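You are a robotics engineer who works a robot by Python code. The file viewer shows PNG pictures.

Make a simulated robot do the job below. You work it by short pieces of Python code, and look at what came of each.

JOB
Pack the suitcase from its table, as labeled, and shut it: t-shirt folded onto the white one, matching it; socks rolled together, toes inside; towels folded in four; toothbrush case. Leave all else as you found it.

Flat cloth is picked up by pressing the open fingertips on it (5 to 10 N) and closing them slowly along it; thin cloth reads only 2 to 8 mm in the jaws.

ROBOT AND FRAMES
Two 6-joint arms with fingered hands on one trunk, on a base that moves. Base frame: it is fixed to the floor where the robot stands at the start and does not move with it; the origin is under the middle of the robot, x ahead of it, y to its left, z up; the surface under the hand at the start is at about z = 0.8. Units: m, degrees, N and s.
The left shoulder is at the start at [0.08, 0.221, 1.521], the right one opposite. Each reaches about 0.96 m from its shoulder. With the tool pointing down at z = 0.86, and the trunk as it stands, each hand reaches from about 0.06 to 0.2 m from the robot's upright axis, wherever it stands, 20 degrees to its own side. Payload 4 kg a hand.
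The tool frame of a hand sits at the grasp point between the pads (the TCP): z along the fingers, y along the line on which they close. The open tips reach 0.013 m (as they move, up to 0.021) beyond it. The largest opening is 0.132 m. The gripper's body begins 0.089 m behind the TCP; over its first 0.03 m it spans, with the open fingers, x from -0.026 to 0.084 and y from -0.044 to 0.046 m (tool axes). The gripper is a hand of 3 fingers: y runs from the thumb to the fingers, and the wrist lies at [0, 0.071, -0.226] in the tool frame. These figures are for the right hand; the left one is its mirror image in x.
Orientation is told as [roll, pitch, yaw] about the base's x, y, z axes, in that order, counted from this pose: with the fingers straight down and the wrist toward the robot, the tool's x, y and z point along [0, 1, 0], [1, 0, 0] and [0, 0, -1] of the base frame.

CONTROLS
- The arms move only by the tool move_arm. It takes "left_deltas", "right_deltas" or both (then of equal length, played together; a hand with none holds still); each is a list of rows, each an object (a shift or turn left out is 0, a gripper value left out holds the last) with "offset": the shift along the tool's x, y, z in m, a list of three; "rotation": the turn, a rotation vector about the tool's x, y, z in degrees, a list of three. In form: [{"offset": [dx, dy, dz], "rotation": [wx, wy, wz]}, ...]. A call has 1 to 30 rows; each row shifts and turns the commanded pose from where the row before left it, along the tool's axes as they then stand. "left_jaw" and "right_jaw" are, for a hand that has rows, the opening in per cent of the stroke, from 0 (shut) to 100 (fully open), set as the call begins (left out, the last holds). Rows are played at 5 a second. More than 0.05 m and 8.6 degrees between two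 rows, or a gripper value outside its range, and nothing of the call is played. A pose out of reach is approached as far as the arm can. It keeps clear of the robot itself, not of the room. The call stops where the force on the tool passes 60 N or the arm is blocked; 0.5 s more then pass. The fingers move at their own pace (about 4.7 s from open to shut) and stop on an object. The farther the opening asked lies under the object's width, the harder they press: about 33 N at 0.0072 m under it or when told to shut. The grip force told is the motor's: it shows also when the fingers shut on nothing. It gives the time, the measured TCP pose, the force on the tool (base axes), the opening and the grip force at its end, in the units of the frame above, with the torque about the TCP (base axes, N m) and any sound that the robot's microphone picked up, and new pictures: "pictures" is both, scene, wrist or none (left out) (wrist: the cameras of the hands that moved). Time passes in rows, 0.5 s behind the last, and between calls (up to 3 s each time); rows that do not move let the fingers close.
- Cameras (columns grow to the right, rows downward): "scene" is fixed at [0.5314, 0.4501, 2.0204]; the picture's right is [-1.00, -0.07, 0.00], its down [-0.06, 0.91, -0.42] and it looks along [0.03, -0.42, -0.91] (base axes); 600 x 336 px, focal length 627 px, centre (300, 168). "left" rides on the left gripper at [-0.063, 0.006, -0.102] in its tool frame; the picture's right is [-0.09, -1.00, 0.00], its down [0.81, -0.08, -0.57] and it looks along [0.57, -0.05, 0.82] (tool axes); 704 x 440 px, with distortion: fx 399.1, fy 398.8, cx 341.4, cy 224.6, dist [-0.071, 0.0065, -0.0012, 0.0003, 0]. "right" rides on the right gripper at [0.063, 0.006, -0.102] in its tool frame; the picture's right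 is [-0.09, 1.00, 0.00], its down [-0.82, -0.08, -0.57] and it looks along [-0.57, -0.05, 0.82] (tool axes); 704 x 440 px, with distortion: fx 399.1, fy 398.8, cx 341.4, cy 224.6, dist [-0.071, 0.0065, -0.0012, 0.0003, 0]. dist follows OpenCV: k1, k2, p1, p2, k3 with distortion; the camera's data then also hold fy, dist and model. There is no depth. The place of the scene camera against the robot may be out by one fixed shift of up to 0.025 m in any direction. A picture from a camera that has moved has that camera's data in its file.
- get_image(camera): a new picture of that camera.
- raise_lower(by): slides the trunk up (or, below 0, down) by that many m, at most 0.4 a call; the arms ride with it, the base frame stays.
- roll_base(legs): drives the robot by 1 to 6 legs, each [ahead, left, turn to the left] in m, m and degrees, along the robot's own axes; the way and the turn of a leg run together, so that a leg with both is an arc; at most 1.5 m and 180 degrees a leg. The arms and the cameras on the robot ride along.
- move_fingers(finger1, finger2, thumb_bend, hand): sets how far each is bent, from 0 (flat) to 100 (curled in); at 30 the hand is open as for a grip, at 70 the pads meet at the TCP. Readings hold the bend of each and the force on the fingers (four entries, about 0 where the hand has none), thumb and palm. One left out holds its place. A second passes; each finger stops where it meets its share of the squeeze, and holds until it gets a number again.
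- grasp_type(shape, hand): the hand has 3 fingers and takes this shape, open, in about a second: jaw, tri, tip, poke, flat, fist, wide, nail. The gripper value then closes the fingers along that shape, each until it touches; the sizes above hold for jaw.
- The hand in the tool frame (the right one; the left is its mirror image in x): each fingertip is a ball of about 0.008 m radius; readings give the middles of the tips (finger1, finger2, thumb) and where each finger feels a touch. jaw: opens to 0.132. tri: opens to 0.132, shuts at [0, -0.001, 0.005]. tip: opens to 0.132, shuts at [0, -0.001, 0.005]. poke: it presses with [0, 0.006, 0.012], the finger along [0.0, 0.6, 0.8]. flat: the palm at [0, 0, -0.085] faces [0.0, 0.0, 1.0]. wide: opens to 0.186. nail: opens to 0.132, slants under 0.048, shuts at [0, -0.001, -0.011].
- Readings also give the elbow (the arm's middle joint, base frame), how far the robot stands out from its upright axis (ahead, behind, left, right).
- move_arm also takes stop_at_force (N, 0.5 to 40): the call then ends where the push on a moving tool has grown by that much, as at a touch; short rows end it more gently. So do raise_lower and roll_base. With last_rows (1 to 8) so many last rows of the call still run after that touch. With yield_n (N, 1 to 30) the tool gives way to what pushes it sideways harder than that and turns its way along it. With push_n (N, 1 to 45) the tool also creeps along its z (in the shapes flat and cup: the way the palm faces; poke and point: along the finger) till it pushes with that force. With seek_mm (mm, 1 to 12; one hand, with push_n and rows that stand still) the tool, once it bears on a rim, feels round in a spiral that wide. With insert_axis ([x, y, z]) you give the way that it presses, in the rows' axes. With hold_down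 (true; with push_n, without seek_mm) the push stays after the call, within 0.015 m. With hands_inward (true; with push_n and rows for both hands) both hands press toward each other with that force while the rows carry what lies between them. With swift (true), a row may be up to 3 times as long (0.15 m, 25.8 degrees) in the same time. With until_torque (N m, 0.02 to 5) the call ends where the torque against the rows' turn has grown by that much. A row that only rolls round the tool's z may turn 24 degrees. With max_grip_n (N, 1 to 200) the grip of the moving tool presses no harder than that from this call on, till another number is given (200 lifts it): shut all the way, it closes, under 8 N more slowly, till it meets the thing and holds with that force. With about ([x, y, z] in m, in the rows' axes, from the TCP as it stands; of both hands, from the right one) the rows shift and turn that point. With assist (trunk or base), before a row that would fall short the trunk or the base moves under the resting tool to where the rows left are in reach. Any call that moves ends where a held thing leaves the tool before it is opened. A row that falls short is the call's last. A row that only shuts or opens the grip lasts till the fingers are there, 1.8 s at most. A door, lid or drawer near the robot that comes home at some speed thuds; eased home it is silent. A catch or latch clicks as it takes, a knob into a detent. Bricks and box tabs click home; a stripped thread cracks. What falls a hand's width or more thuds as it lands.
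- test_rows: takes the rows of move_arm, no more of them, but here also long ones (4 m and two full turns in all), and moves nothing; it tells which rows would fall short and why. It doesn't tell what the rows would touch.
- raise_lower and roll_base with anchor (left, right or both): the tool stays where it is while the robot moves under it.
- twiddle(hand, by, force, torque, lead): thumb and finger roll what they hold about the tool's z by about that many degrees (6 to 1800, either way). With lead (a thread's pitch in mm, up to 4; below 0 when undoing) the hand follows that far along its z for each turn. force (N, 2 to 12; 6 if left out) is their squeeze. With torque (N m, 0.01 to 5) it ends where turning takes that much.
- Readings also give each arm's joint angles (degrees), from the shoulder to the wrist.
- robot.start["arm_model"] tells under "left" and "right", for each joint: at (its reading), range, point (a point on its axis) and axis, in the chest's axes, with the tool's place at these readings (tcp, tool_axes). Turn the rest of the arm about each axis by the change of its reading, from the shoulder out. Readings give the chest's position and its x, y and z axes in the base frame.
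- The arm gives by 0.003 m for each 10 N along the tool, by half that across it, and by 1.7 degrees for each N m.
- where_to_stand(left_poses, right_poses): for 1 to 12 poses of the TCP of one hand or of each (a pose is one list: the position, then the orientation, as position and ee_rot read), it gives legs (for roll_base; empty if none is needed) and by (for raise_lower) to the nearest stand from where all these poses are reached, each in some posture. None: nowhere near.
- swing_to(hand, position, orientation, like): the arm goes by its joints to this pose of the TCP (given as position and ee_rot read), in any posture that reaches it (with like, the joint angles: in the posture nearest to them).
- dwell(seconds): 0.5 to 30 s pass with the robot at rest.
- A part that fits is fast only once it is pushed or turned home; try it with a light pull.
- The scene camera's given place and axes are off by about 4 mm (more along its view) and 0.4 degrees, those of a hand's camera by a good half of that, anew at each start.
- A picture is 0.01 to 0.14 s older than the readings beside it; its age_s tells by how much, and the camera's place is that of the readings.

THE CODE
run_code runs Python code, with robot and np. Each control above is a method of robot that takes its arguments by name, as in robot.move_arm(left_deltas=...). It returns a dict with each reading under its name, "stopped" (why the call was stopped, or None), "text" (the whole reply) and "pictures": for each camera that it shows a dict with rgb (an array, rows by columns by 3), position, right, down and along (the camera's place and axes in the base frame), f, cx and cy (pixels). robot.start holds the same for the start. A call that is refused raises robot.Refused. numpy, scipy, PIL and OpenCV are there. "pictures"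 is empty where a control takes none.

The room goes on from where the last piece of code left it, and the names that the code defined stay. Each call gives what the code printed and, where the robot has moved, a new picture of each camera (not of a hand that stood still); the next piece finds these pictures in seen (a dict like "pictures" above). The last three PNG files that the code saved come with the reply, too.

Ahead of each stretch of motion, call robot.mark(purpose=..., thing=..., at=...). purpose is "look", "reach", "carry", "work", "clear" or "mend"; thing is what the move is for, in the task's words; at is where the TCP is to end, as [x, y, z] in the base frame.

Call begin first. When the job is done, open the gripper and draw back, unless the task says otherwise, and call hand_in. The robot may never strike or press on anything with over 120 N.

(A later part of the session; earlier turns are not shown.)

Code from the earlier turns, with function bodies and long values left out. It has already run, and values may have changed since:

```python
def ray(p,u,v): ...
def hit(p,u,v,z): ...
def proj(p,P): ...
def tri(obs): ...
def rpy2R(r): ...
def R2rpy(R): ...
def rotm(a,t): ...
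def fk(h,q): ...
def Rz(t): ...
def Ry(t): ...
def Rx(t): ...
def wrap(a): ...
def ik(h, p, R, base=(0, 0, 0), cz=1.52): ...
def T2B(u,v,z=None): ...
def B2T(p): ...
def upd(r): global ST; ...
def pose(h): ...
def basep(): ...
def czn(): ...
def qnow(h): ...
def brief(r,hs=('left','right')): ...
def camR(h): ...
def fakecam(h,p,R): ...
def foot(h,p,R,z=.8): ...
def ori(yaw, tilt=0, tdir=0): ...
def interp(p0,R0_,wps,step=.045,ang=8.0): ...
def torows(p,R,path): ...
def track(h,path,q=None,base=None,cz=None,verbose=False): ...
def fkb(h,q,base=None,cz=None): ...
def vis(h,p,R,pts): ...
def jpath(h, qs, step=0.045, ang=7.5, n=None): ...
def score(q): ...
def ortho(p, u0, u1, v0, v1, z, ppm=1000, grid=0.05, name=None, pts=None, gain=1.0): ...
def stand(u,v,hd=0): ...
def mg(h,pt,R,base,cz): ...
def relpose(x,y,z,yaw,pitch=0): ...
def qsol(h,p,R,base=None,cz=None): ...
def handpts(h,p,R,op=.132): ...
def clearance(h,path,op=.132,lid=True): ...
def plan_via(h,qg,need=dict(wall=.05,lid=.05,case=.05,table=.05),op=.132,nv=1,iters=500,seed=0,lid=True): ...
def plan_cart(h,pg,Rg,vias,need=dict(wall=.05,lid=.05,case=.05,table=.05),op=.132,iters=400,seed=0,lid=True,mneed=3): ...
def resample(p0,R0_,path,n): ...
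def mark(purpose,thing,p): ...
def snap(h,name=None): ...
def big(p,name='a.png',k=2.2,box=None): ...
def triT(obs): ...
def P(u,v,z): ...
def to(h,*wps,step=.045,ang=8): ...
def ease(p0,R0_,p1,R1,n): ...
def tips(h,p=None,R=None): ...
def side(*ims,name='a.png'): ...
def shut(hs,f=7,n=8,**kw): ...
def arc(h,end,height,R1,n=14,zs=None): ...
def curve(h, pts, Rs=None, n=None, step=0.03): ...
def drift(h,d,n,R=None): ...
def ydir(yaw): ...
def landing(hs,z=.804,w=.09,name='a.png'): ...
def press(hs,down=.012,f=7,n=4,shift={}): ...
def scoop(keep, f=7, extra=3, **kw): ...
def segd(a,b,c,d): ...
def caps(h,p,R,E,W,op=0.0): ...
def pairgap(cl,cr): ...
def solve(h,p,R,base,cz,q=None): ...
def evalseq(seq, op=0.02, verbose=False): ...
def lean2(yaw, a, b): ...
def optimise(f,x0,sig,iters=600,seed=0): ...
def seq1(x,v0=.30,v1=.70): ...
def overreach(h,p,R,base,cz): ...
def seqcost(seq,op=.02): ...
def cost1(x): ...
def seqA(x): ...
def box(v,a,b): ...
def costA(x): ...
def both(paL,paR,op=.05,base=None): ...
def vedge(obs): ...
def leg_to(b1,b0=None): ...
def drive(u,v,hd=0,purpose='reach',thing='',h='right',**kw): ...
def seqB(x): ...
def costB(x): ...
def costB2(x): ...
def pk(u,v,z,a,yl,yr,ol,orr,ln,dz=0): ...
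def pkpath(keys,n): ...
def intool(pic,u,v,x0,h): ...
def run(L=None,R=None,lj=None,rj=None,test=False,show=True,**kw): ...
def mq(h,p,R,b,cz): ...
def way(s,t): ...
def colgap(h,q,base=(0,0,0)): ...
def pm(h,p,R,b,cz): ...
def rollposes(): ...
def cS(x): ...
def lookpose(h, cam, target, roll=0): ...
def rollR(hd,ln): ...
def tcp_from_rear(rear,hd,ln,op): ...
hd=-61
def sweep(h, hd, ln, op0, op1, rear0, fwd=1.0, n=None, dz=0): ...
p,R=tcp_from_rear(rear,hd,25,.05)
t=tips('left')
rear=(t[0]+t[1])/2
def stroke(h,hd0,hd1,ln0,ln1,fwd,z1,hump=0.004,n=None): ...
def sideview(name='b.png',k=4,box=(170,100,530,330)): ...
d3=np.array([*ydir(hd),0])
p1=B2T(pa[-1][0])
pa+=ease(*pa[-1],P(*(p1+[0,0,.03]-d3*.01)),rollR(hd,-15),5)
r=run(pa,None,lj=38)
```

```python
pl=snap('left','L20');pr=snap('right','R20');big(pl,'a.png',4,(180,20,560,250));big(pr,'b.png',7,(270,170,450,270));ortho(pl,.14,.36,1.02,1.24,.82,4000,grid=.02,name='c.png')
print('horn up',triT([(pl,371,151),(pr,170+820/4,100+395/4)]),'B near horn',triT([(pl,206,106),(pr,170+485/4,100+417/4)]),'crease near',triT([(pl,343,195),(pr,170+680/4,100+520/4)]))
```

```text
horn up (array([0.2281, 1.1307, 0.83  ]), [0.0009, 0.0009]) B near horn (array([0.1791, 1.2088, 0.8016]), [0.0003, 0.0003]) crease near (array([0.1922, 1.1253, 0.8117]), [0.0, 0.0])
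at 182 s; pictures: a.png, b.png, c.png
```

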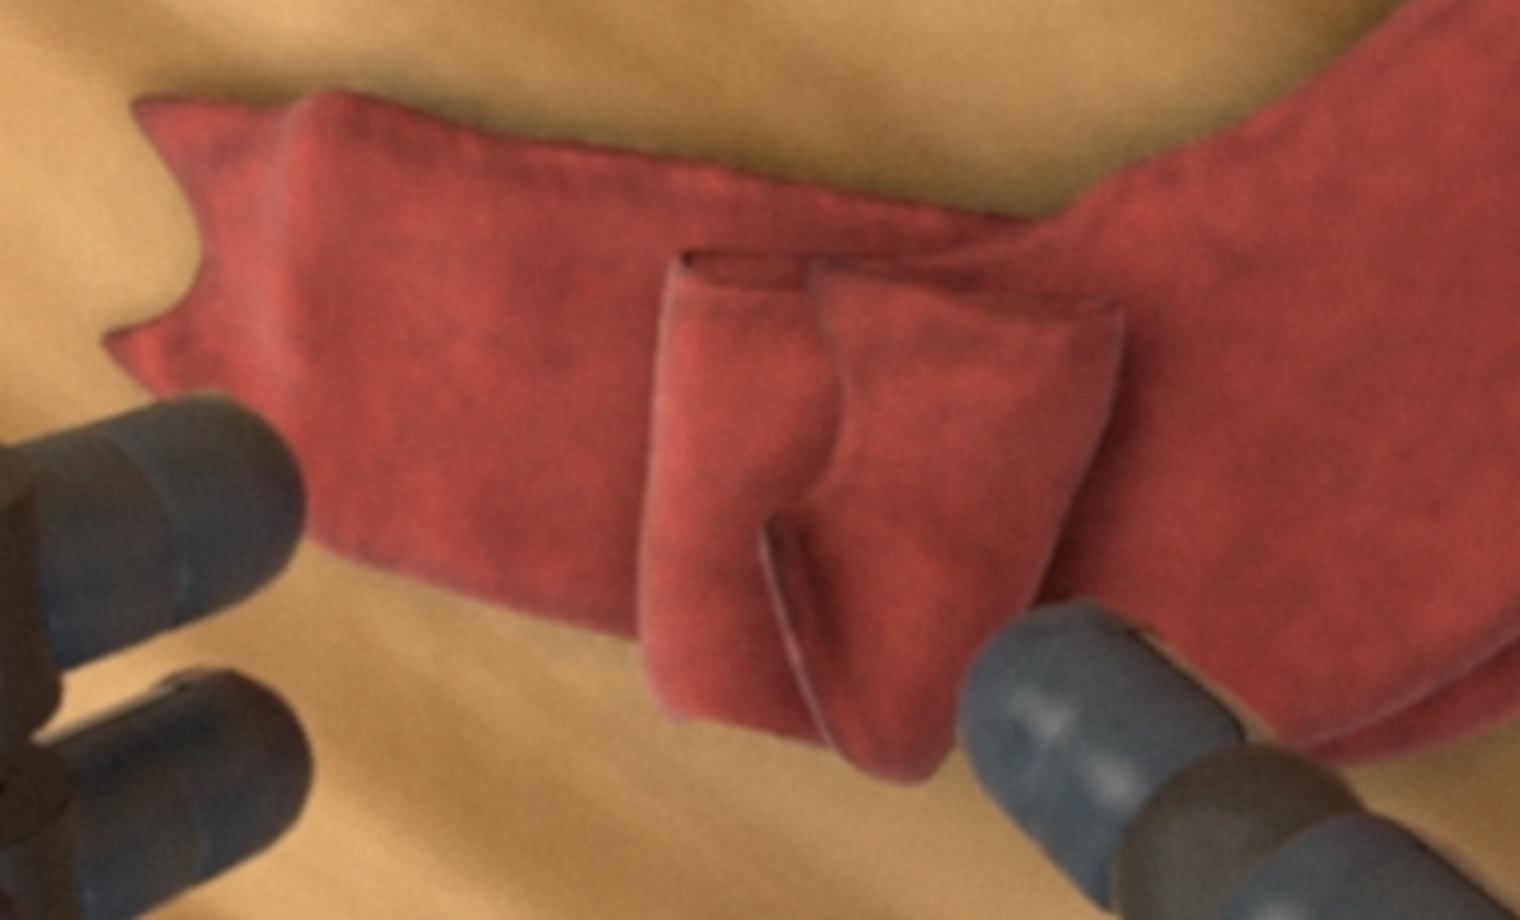

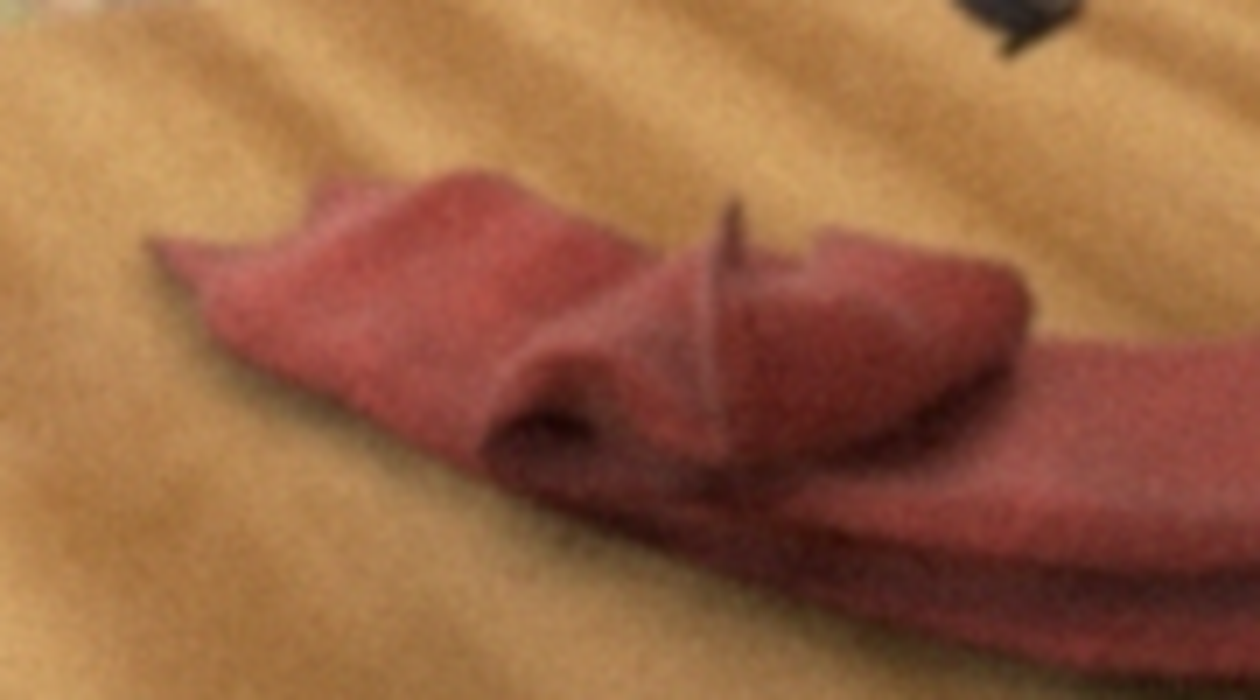

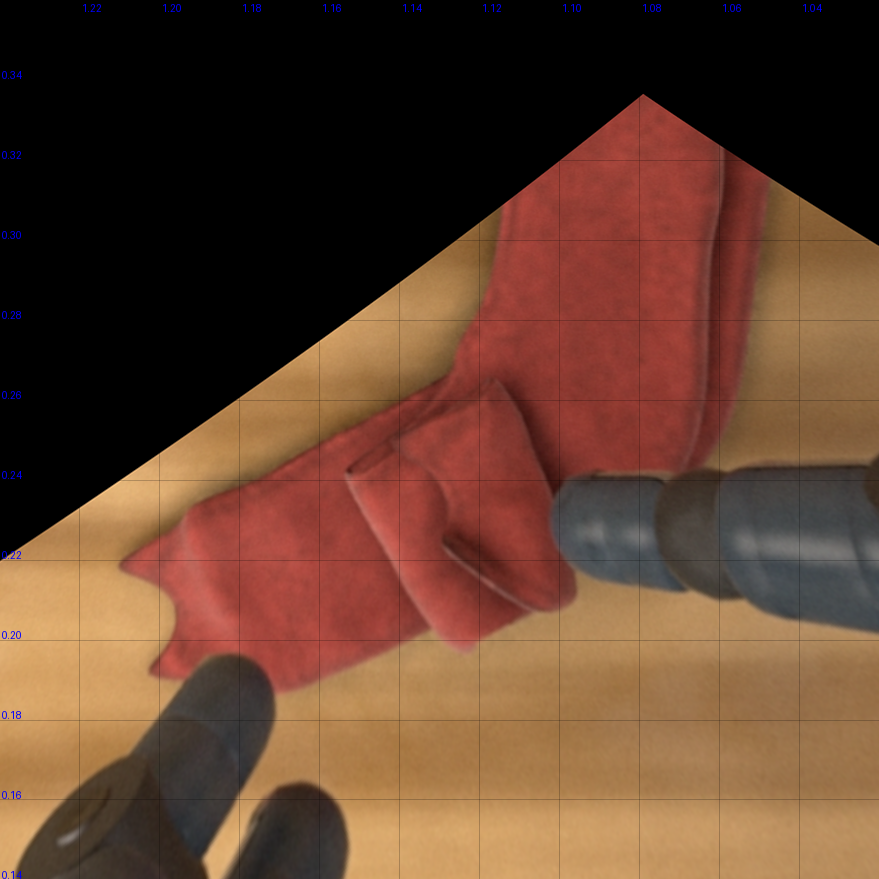

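```python
g=np.array([.2195,1.120,.8305]);pa=ease(*pose('left'),P(*(g+[0,0,.018])),rollR(hd,0),4);pa+=interp(*pa[-1],[(P(*g),None,.007)])
mark('mend','socks',pa[-1][0]);r=run(pa,None,lj=18);print(tips('left'));sideview('a.png',7,(270,140,450,270))
pa=[pose('left')]*8;r=run(pa,None,lj=0,max_grip_n=20);print(r['left_fingertips']);sideview('b.png',7,(270,140,450,270))
```

```text
t 184.5 stopped None base [-0.4682, 0.7513, 33.4] cz 1.4801
  left T [0.2187 1.1198 0.8299] rpy [0.0, 0.2, 137.1] F [-0.2, 0.1, -0.2] open 0.0242 grip 0.0 q [-2.2, 0.9, 0.0, 87.1, 39.3, -78.3, 100.9]
[[0.2191 1.1431 0.8242]
 [0.1989 1.1315 0.8244]
 [0.2289 1.1016 0.8263]]
t 187.8 stopped None base [-0.4682, 0.7513, 33.4] cz 1.4801
  left T [0.2188 1.1199 0.83  ] rpy [0.0, 0.2, 137.0] F [0.0, 0.0, 0.0] open 0.0 grip 20.0 q [-2.1, 0.9, 0.0, 87.1, 39.4, -78.4, 100.8]
[[-0.0122, 0.0063, 0.0069], [0.0114, 0.0048, 0.0047], [-0.0005, -0.007, 0.0051]]
at 188 s; pictures: scene, left, a.png, b.png
```

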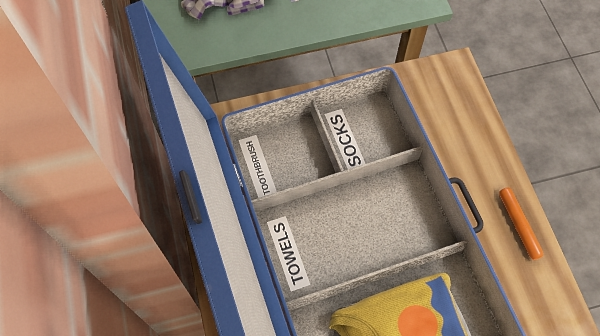

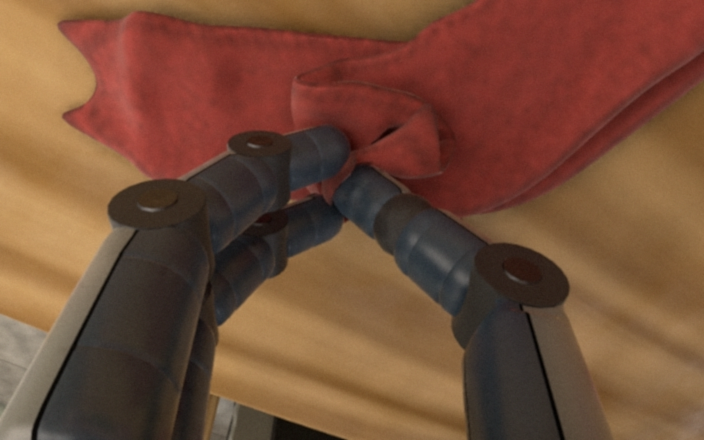

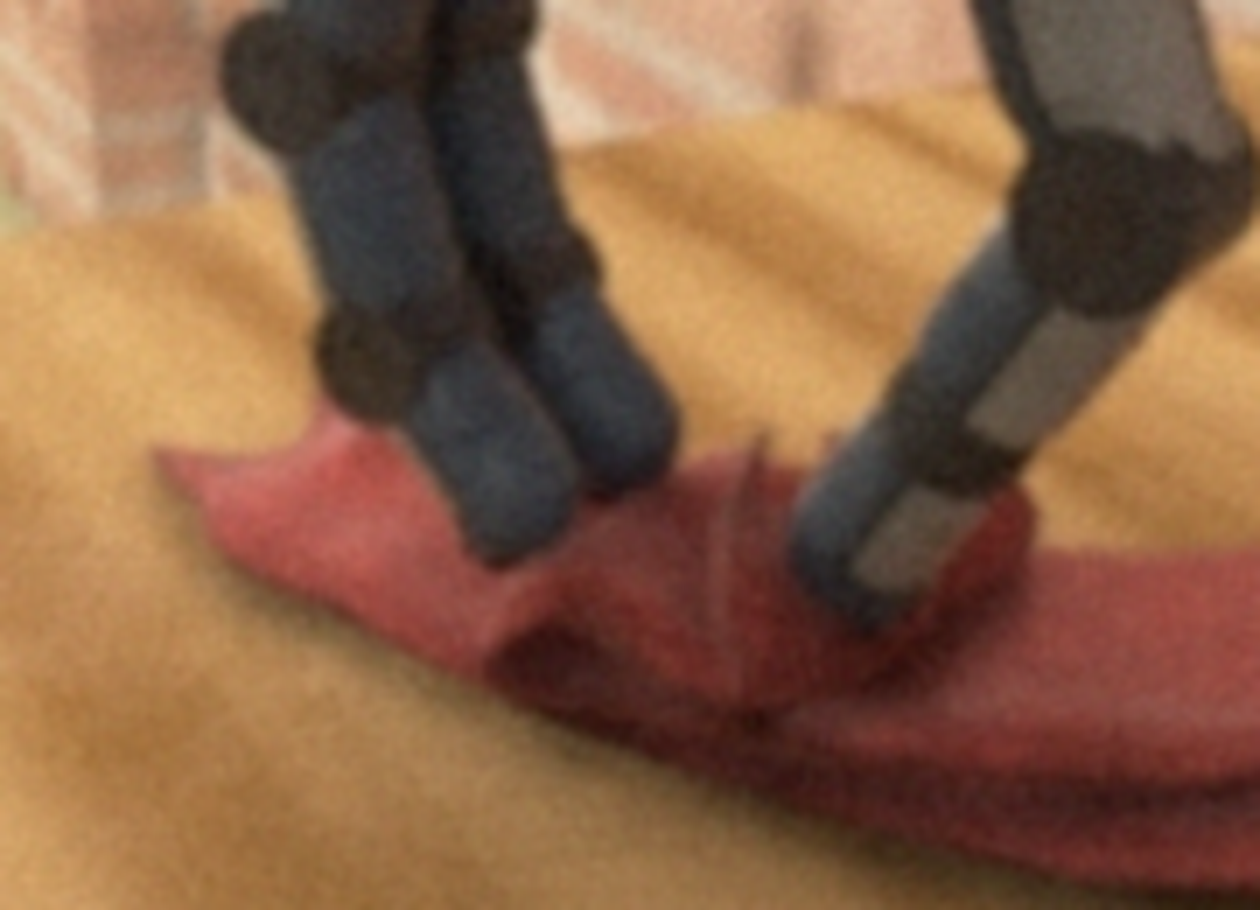

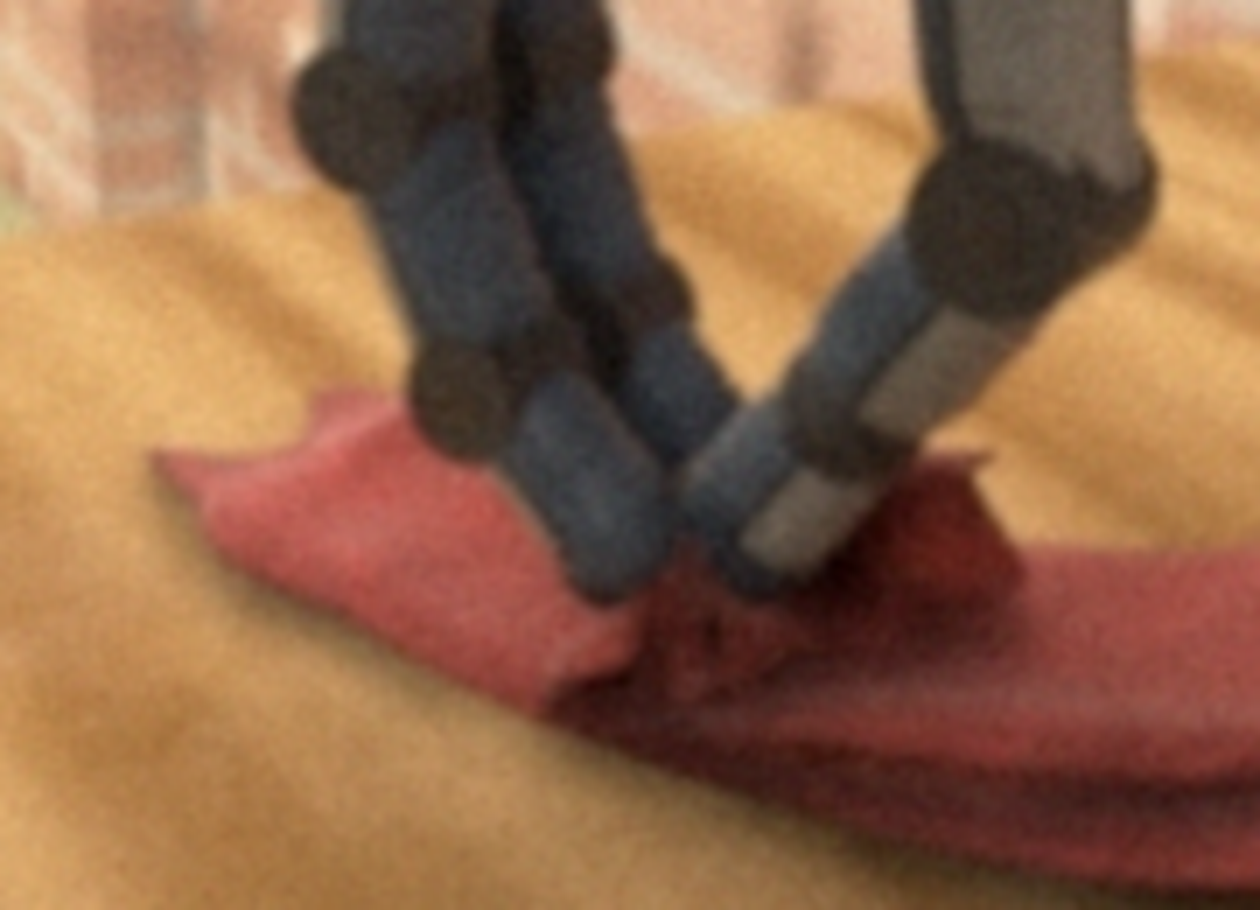

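```python
hd=-65
pa=curve('left',[(.214,1.135,.853),(.206,1.165,.86),(.2,1.186,.85)],[None,None,rollR(hd,10)],n=7)
mark('mend','socks',pa[-1][0]);r=run(pa,None);print(r['left_fingertips']);sideview('b.png',7,(270,140,450,270))
```

```text
t 189.9 stopped None base [-0.4682, 0.7513, 33.4] cz 1.4801
  left T [0.2    1.1861 0.8501] rpy [0.0, 10.0, 133.3] F [-0.1, 0.4, -0.2] open 0.0 grip 20.2 q [13.6, 2.0, 0.0, 86.7, 49.9, -91.9, 86.5]
[[-0.0122, 0.0063, 0.0069], [0.0114, 0.0048, 0.0047], [-0.0005, -0.007, 0.0051]]
at 190 s; pictures: scene, left, b.png
```

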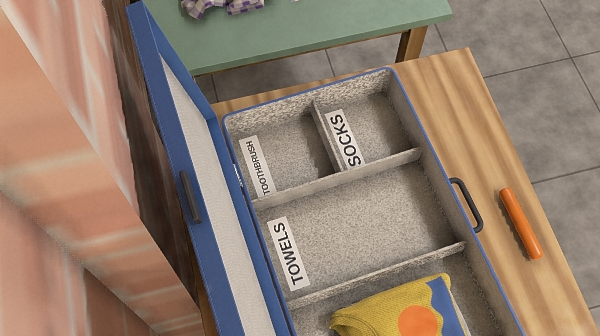

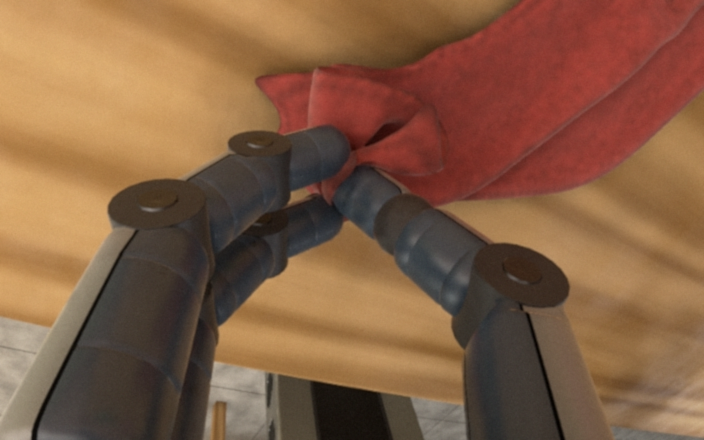

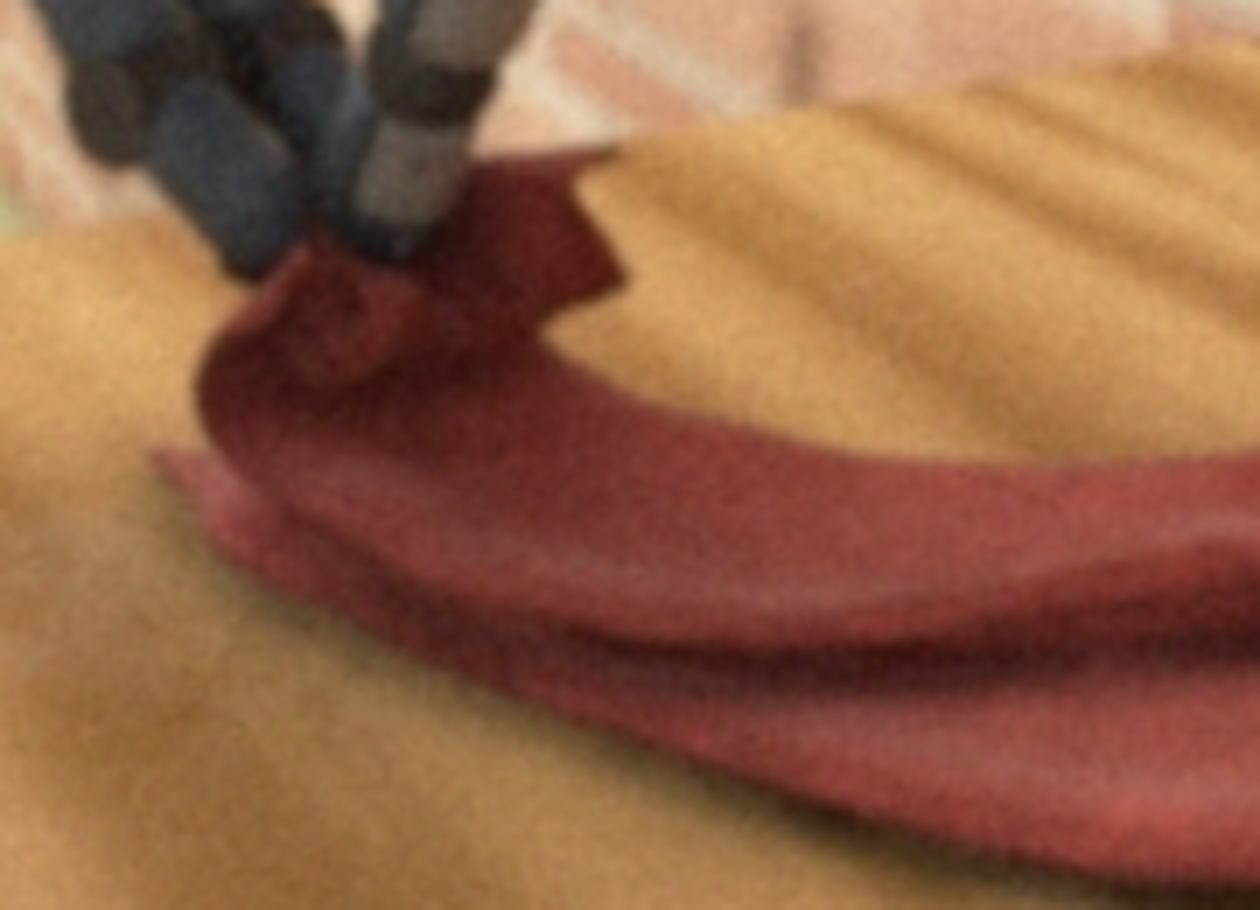

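```python
pl=snap('left');pr=snap('right');big(pr,'b.png',4,(260,130,600,310));a=ortho(pr,.14,.42,1.0,1.26,.807,2600,grid=.02);b=ortho(pl,.14,.42,1.0,1.26,.807,2600,grid=.02);side(a,b)
```

```text
at 190 s; pictures: b.png, a.png
```

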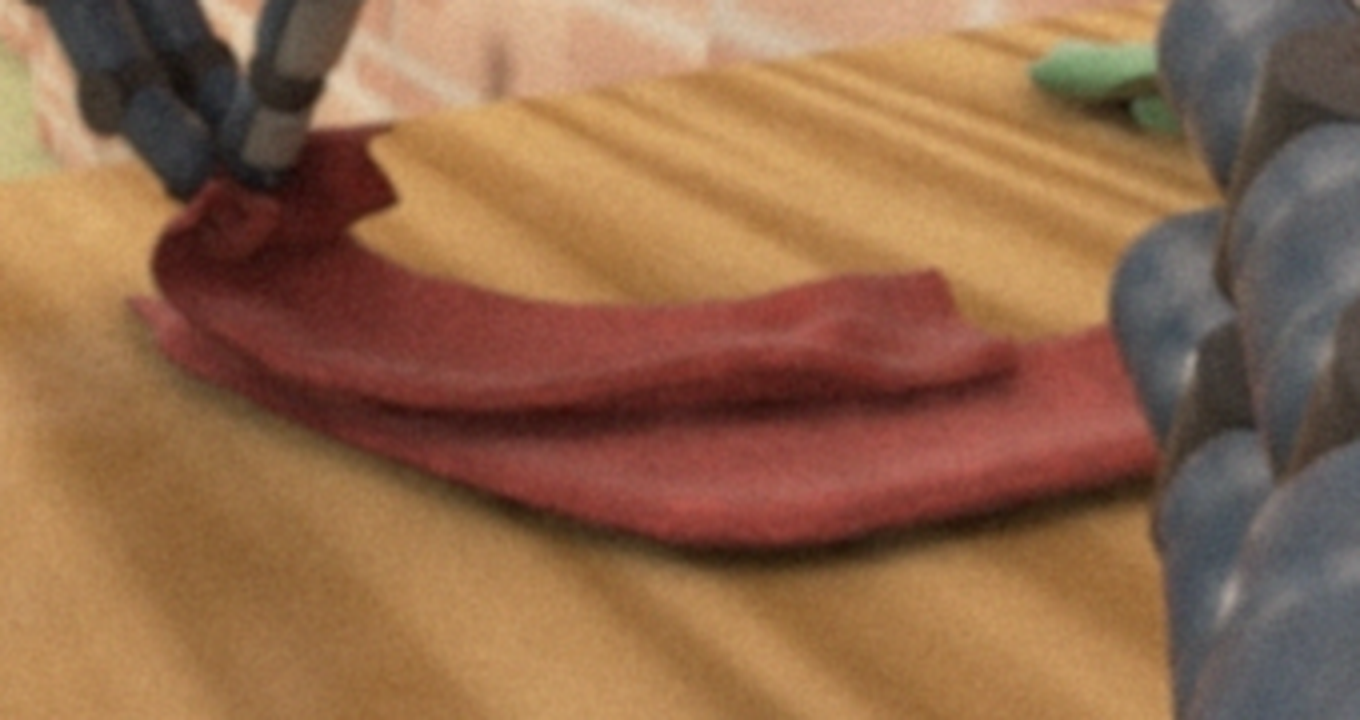

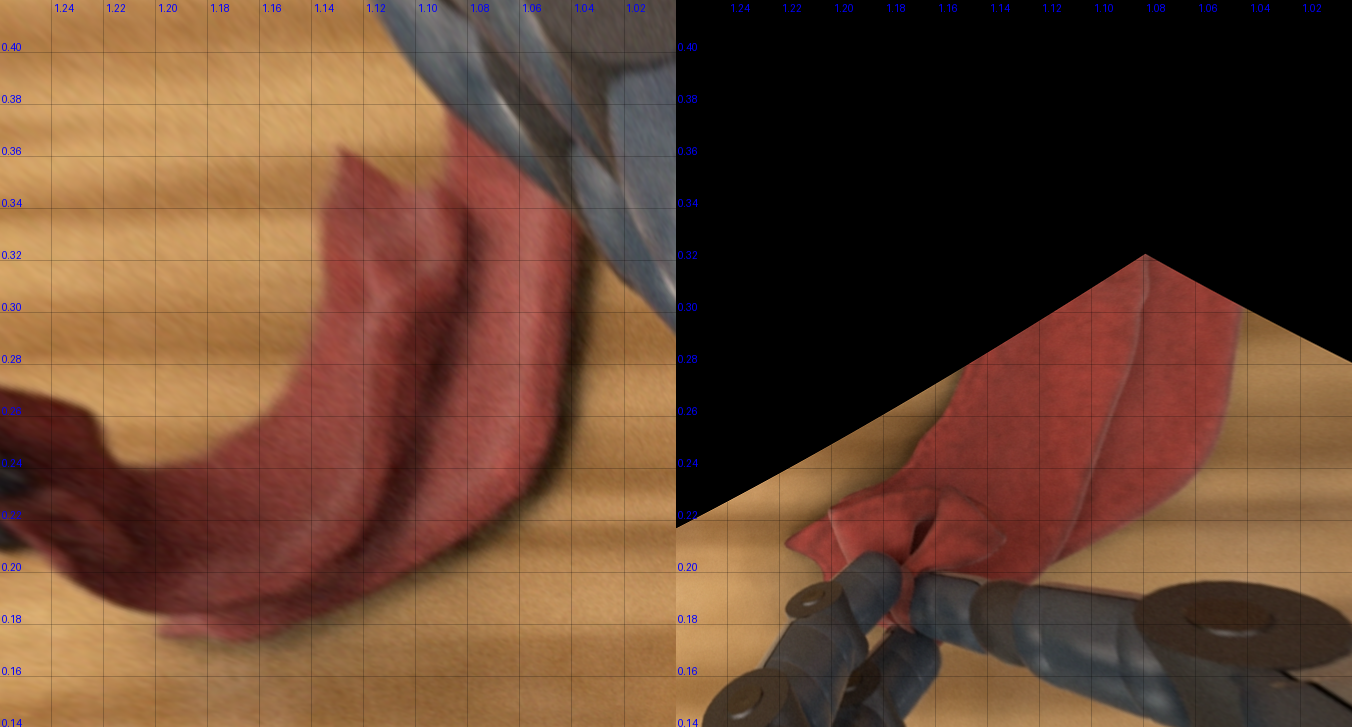

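```python
ROLL=[(.21,1.17,-65),(.235,1.12,-55),(.27,1.085,-30),(.31,1.072,-15),(.36,1.065,-12)]
def rollposes(): return [(P(u,v,.822 if t>0 else .84),rollR(h_,t)) for u,v,h_ in ROLL for t in(35,0,-45)]
RP=[(P(.315,1.12,.816),ori(-30)),(P(.37,1.068,.82),ori(-30))]
def cS(x):
    b=stand(x[0],x[1],x[2]);m=[pm('left',p,R,b,x[3]) for p,R in rollposes()]+[pm('right',p,R,b,x[3]) for p,R in RP]
    return -np.mean(np.minimum(m,15))-min(min(m),15)+500*max(0,.335-np.hypot(x[0]-.08,x[1]-1.21))+200*max(0,x[3]-1.58)+5*abs(x[3]-1.48)+3*np.hypot(x[0]+.21,x[1]-.86)+.02*abs(x[2]-15)+300*max(0,x[0]+.13*abs(np.sin(np.radians(x[2])))-.0)
for sd in range(4):
    x,c=optimise(cS,[-.1,.85,15,1.48],[.04,.04,8,.03],300,sd);b=stand(*x[:3]);print(round(c,1),x.round(2),[int(pm('left',p,R,b,x[3])) for p,R in rollposes()],[int(pm('right',p,R,b,x[3])) for p,R in RP])
```

```text
-16.5 [-0.07  0.81 27.84  1.47] [4, 16, 23, 18, 27, 23, 14, 27, 20, 20, 20, 7, 21, 14, 4] [28, 24]
-16.7 [-0.1   0.8  24.61  1.45] [4, 15, 20, 19, 27, 20, 14, 30, 21, 19, 20, 7, 22, 14, 4] [19, 23]
-16.5 [-0.08  0.8  23.85  1.48] [4, 18, 26, 18, 25, 25, 11, 25, 20, 17, 22, 7, 21, 15, 4] [12, 17]
-16.7 [-0.07  0.81 27.41  1.47] [4, 17, 24, 18, 27, 24, 13, 26, 21, 19, 21, 7, 21, 15, 4] [24, 25]
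at 190 s; pictures: none, as the robot has not moved
```

```python
mark('mend','socks',P(.31,1.12,.84))
r=upd(robot.roll_base(legs=[leg_to(stand(-.09,.80,25))],anchor='left'));brief(r)
paR=curve('right',[(.29,1.08,.90),(.312,1.118,.845)],[ori(-30,25,55),ori(-30)],n=14);print(track('right',paR),both([pose('left')]*14,paR,.06),clearance('right',paR,.08))
if run(None,paR,test=True):
    r=run(None,paR,rj=19);landing(['right'],.808,.08)
```

```text
t 193.0 stopped None base [-0.3356, 0.7335, 43.0] cz 1.4801
  left T [0.1988 1.1869 0.8503] rpy [0.0, 10.1, 133.6] F [0.1, 0.8, -0.6] open 0.0 grip 19.5 q [18.4, -2.6, 0.0, 91.7, 48.6, -103.1, 77.5]
  right T [0.2139 0.9622 0.9182] rpy [96.8, -5.3, 1.9] F [0.0, -1.6, -1.5] open 0.1321 grip 0.1 q [-6.8, -20.4, 0.0, 77.6, 95.7, -84.6, -41.7]
{'margin': np.float64(29.4), 'jump': np.float64(16.7), 'umax': np.float64(0.433), 'q': array([-32.,  28.,  52.,  40., -85.,  81.])} [0.125, 0.111, 0.097, 0.084, 0.072, 0.06, 0.049, 0.039, 0.03, 0.019, 0.009, -0.001, -0.004, 0.01] {'wall': 0.367, 'lid': 0.529, 'case': 0.454, 'table': 0.031}
every row is in reach
t 197.2 stopped None base [-0.3358, 0.7335, 43.0] cz 1.4801
  right T [0.312  1.1185 0.8451] rpy [-0.1, 0.2, -11.6] F [0.2, 0.5, -0.1] open 0.0248 grip 0.0 q [-31.2, 27.2, 0.0, 53.6, 40.2, -85.5, 81.0]
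right [[0.335, 1.119, 0.84], [0.323, 1.099, 0.84], [0.293, 1.13, 0.841]]
at 197 s; pictures: scene, right, a.png
```

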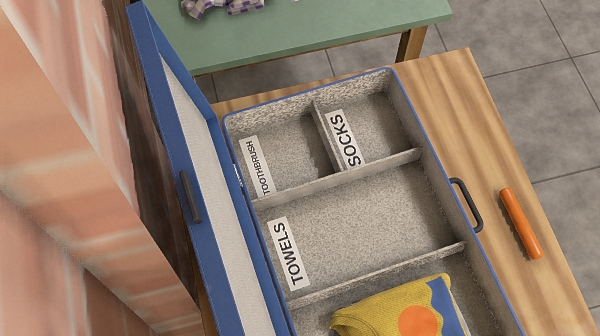

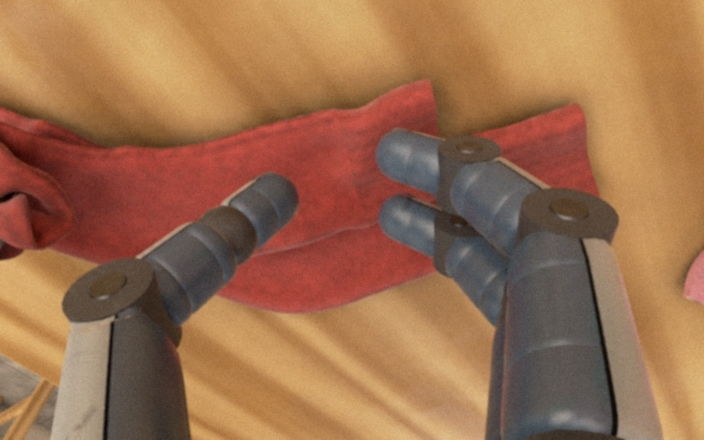

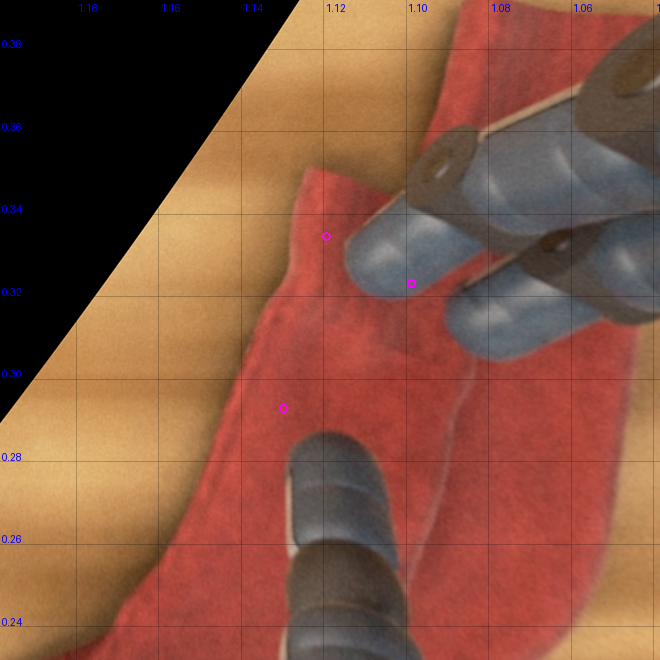

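```python
paR=ease(*pose('right'),P(.324,1.121,.826),ori(-23),3);print(both([pose('left')]*3,paR,.03))
mark('mend','socks',P(.313,1.126,.815));r=run(None,paR,show=False)
r=press(['right'],down=.006,f=6);r=scoop({'right':'thumb'},f=6,max_grip_n=20)
r=run(None,drift('right',(.004,-.003,.028),3));print(r['right_fingertips']);big(snap('right'),'a.png')
```

```text
[0.03, 0.036, 0.04]
t 200.0 stopped None base [-0.3358, 0.7335, 43.0] cz 1.4801
  right T [0.3245 1.1214 0.8161] rpy [0.2, -0.2, -5.0] F [0.1, -0.8, 5.4] open 0.0257 grip 0.0 q [-30.5, 34.3, 0.0, 36.5, 39.4, -82.0, 69.0]
t 202.3 stopped None base [-0.3358, 0.7336, 43.0] cz 1.4801
  right T [0.3127 1.1267 0.8168] rpy [0.2, -0.2, -4.9] F [0.7, 1.1, 6.5] open 0.0 grip 20.0 q [-31.8, 33.4, 0.0, 38.1, 39.6, -81.8, 70.3]
   [[0.012, 0.0043, 0.0056], [-0.0123, 0.0046, 0.0061], [0.0007, -0.0069, 0.0055]]
t 204.1 stopped None base [-0.3358, 0.7335, 43.0] cz 1.4801
  right T [0.3154 1.1222 0.8426] rpy [0.1, -0.1, -4.9] F [0.2, 0.4, 0.2] open 0.0 grip 20.4 q [-31.3, 30.1, 0.0, 48.5, 39.1, -87.7, 74.5]
[[0.012, 0.0043, 0.0056], [-0.0123, 0.0046, 0.0061], [0.0007, -0.0069, 0.0055]]
at 204 s; pictures: scene, right, a.png
```

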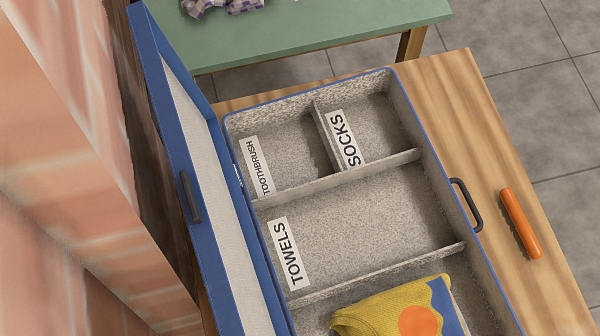

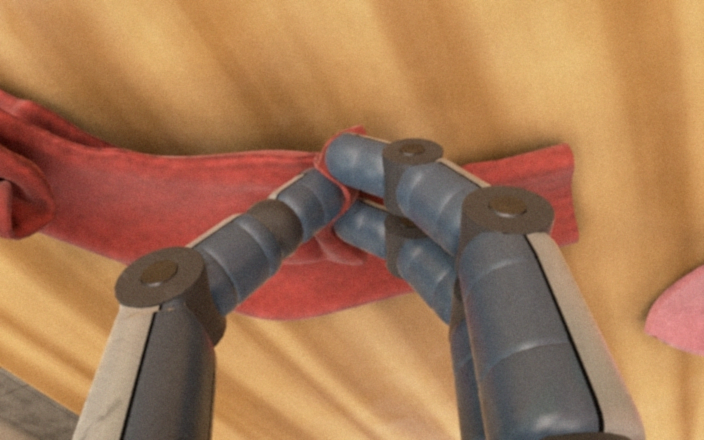

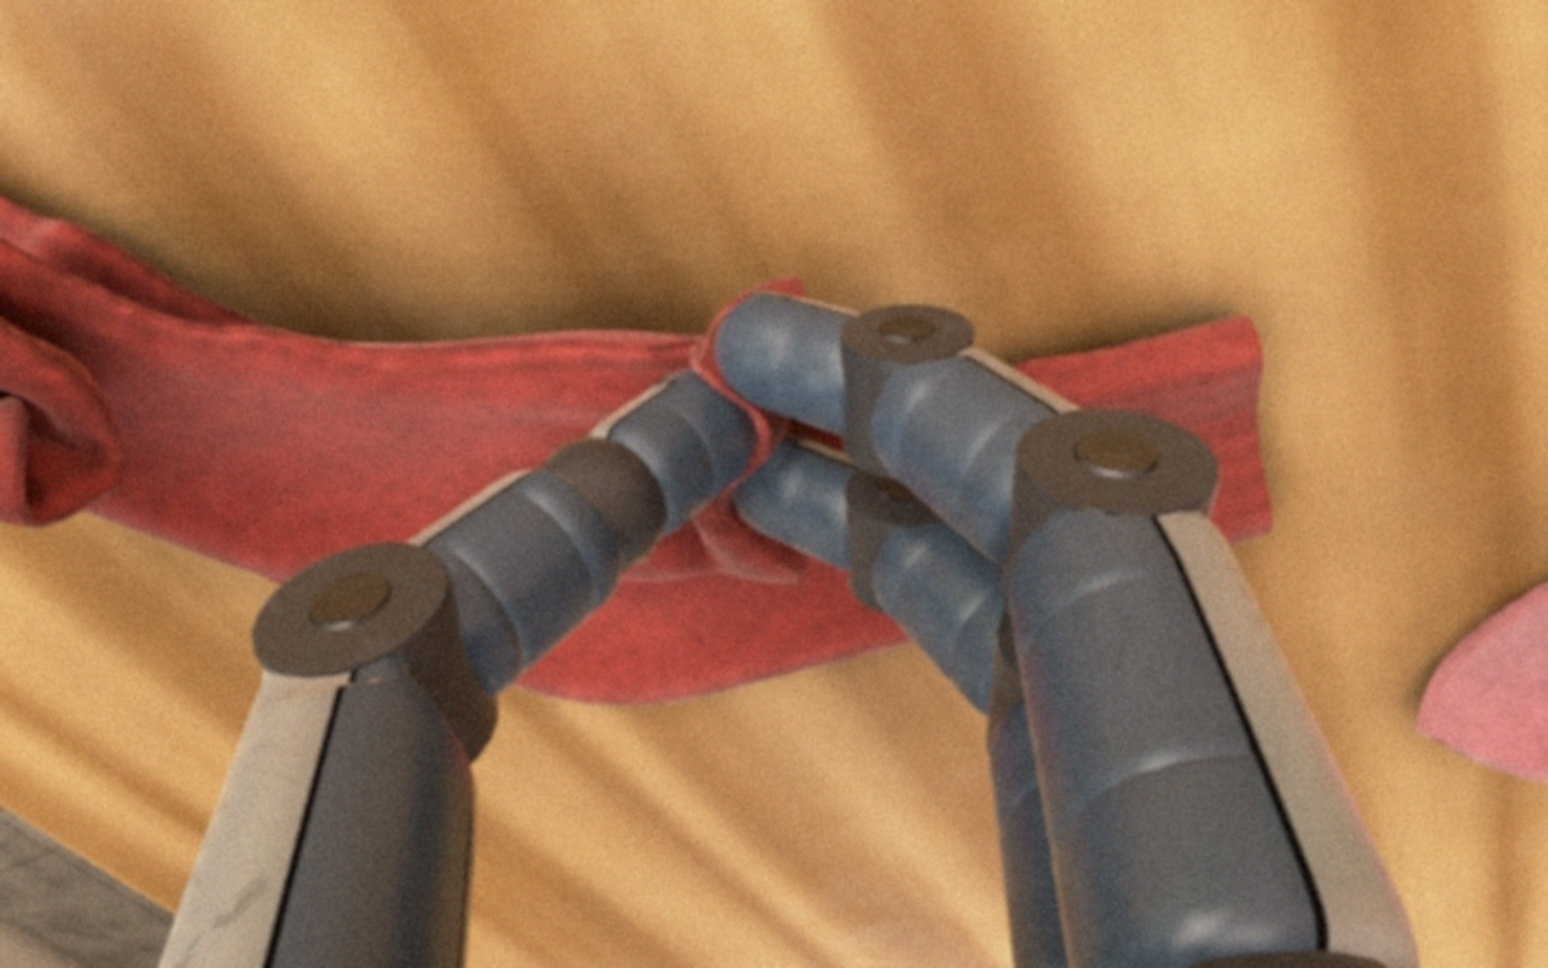

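```python
n_=np.array([.49,.87,0]);tL=np.array([.209,1.165,.828]);tR=np.array([.352,1.083,.826])
def way2(t): return [t-.012*n_+[0,0,.04],t-.03*n_+[0,0,.036],t-.012*n_+[0,0,.02],t]
paL=curve('left',way2(tL),[rollR(hd,15),None,None,rollR(hd,5)],n=12);paR=curve('right',way2(tR),[ori(-18),None,None,ori(-15)],n=12)
print(both(paL,paR,0),track('right',paR))
if min(both(paL,paR,0))>.02 and run(paL,paR,test=True):
    mark('mend','socks',paR[-1][0]);r=run(paL,paR)
    pl=snap('left');pr=snap('right');a=ortho(pl,.16,.42,1.0,1.26,.808,2600,grid=.02);b=ortho(pr,.16,.42,1.0,1.26,.808,2600,grid=.02);side(a,b)
```

```text
[0.059, 0.066, 0.072, 0.076, 0.083, 0.086, 0.084, 0.084, 0.081, 0.079, 0.078, 0.077] {'margin': np.float64(14.6), 'jump': np.float64(6.5), 'umax': np.float64(0.48), 'q': array([-26.,  33.,  41.,  36., -92.,  61.])}
every row is in reach
t 210.4 stopped None base [-0.3358, 0.7335, 43.0] cz 1.4801
  left T [0.209  1.1647 0.8281] rpy [-0.1, 5.2, 133.2] F [1.0, 0.4, -0.8] open 0.0 grip 19.8 q [11.6, -4.1, 0.0, 91.1, 44.3, -95.9, 79.5]
  right T [0.3521 1.0833 0.8263] rpy [-0.3, 0.2, 3.0] F [-1.3, 0.9, 0.4] open 0.0 grip 19.7 q [-26.1, 32.1, 0.0, 42.1, 36.2, -92.4, 62.0]
at 210 s; pictures: scene, right, left, a.png
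```

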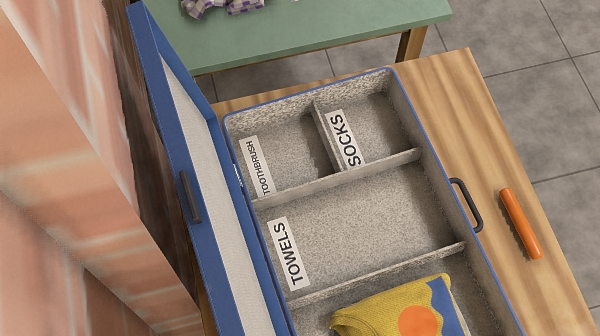

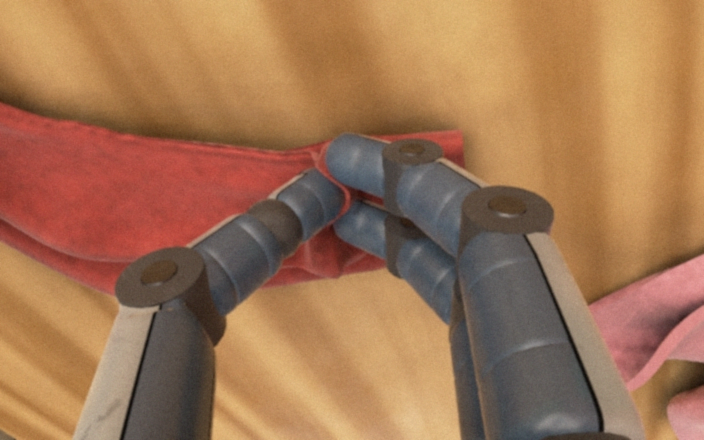

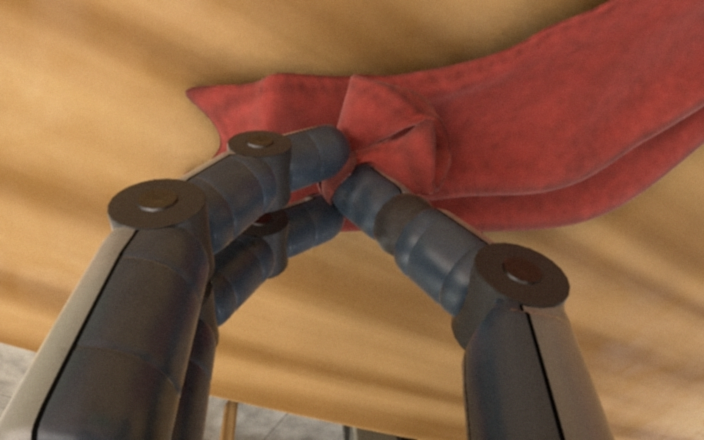

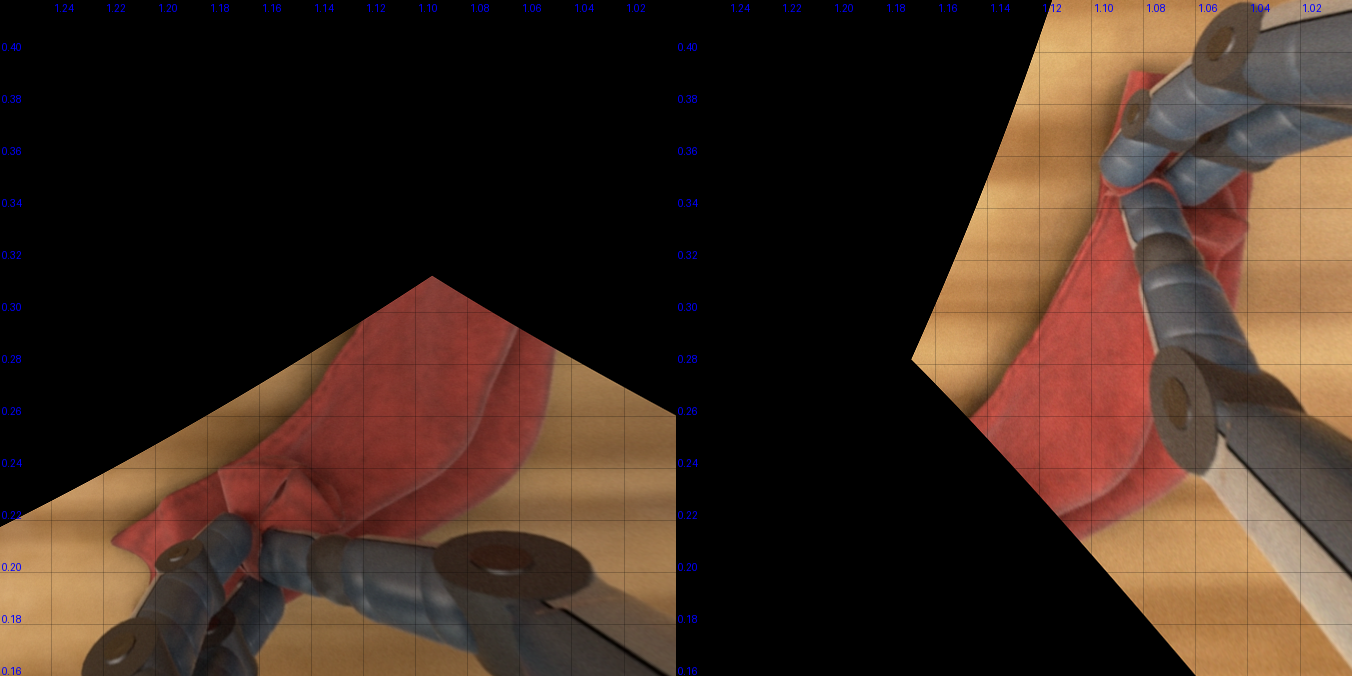

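```python
paL=drift('left',(-.001,-.012,-.002),3);paR=drift('right',(-.005,-.004,-.0075),3)
r=run(paL,paR)
def unpinch(h,op,keep='thumb',up=.03,n_up=3):
    p,R=pose(h);n=int(np.ceil(op/.0056));sg={'thumb':1,'fingers':-1,None:0}[keep]
    pa=[(p+R@np.array([0,sg*op/2*i/n,0]),R) for i in range(1,n+1)];pa+=[pa[-1]]
    return pa+[(pa[-1][0]+[0,0,up*i/n_up],R) for i in range(1,n_up+1)]
paR=unpinch('right',.026);r=run(None,paR,rj=20);big(snap('right'),'a.png')
pV,RV=lookpose('right',(.10,.84,.95),(.25,1.11,.81),0);print(pm('right',pV,RV,basep(),czn()),[both([x],[(pV,RV)],.1)[0] for x in rollposes()])
```

```text
t 211.5 stopped None base [-0.3358, 0.7335, 43.0] cz 1.4801
  left T [0.2081 1.1526 0.8261] rpy [-0.2, 5.0, 133.2] F [0.1, 0.2, 0.4] open 0.0 grip 19.9 q [10.0, -5.4, 0.0, 92.1, 44.3, -94.4, 80.4]
  right T [0.3475 1.0793 0.8197] rpy [-0.2, 0.2, 2.9] F [0.0, 0.6, 2.3] open 0.0 grip 20.3 q [-26.2, 31.1, 0.0, 42.6, 36.2, -91.9, 61.8]
t 213.9 stopped None base [-0.3358, 0.7335, 43.0] cz 1.4801
  right T [0.3594 1.0752 0.8487] rpy [-0.2, 0.2, 3.0] F [0.3, 0.4, -0.2] open 0.0248 grip 0.1 q [-25.0, 29.6, 0.0, 50.2, 36.1, -97.6, 64.4]
27.30442311489 [0.175, 0.152, 0.106, 0.145, 0.126, 0.085, 0.121, 0.129, 0.125, 0.093, 0.13, 0.141, 0.083, 0.139, 0.157]
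at 214 s; pictures: scene, right, left, a.png
```

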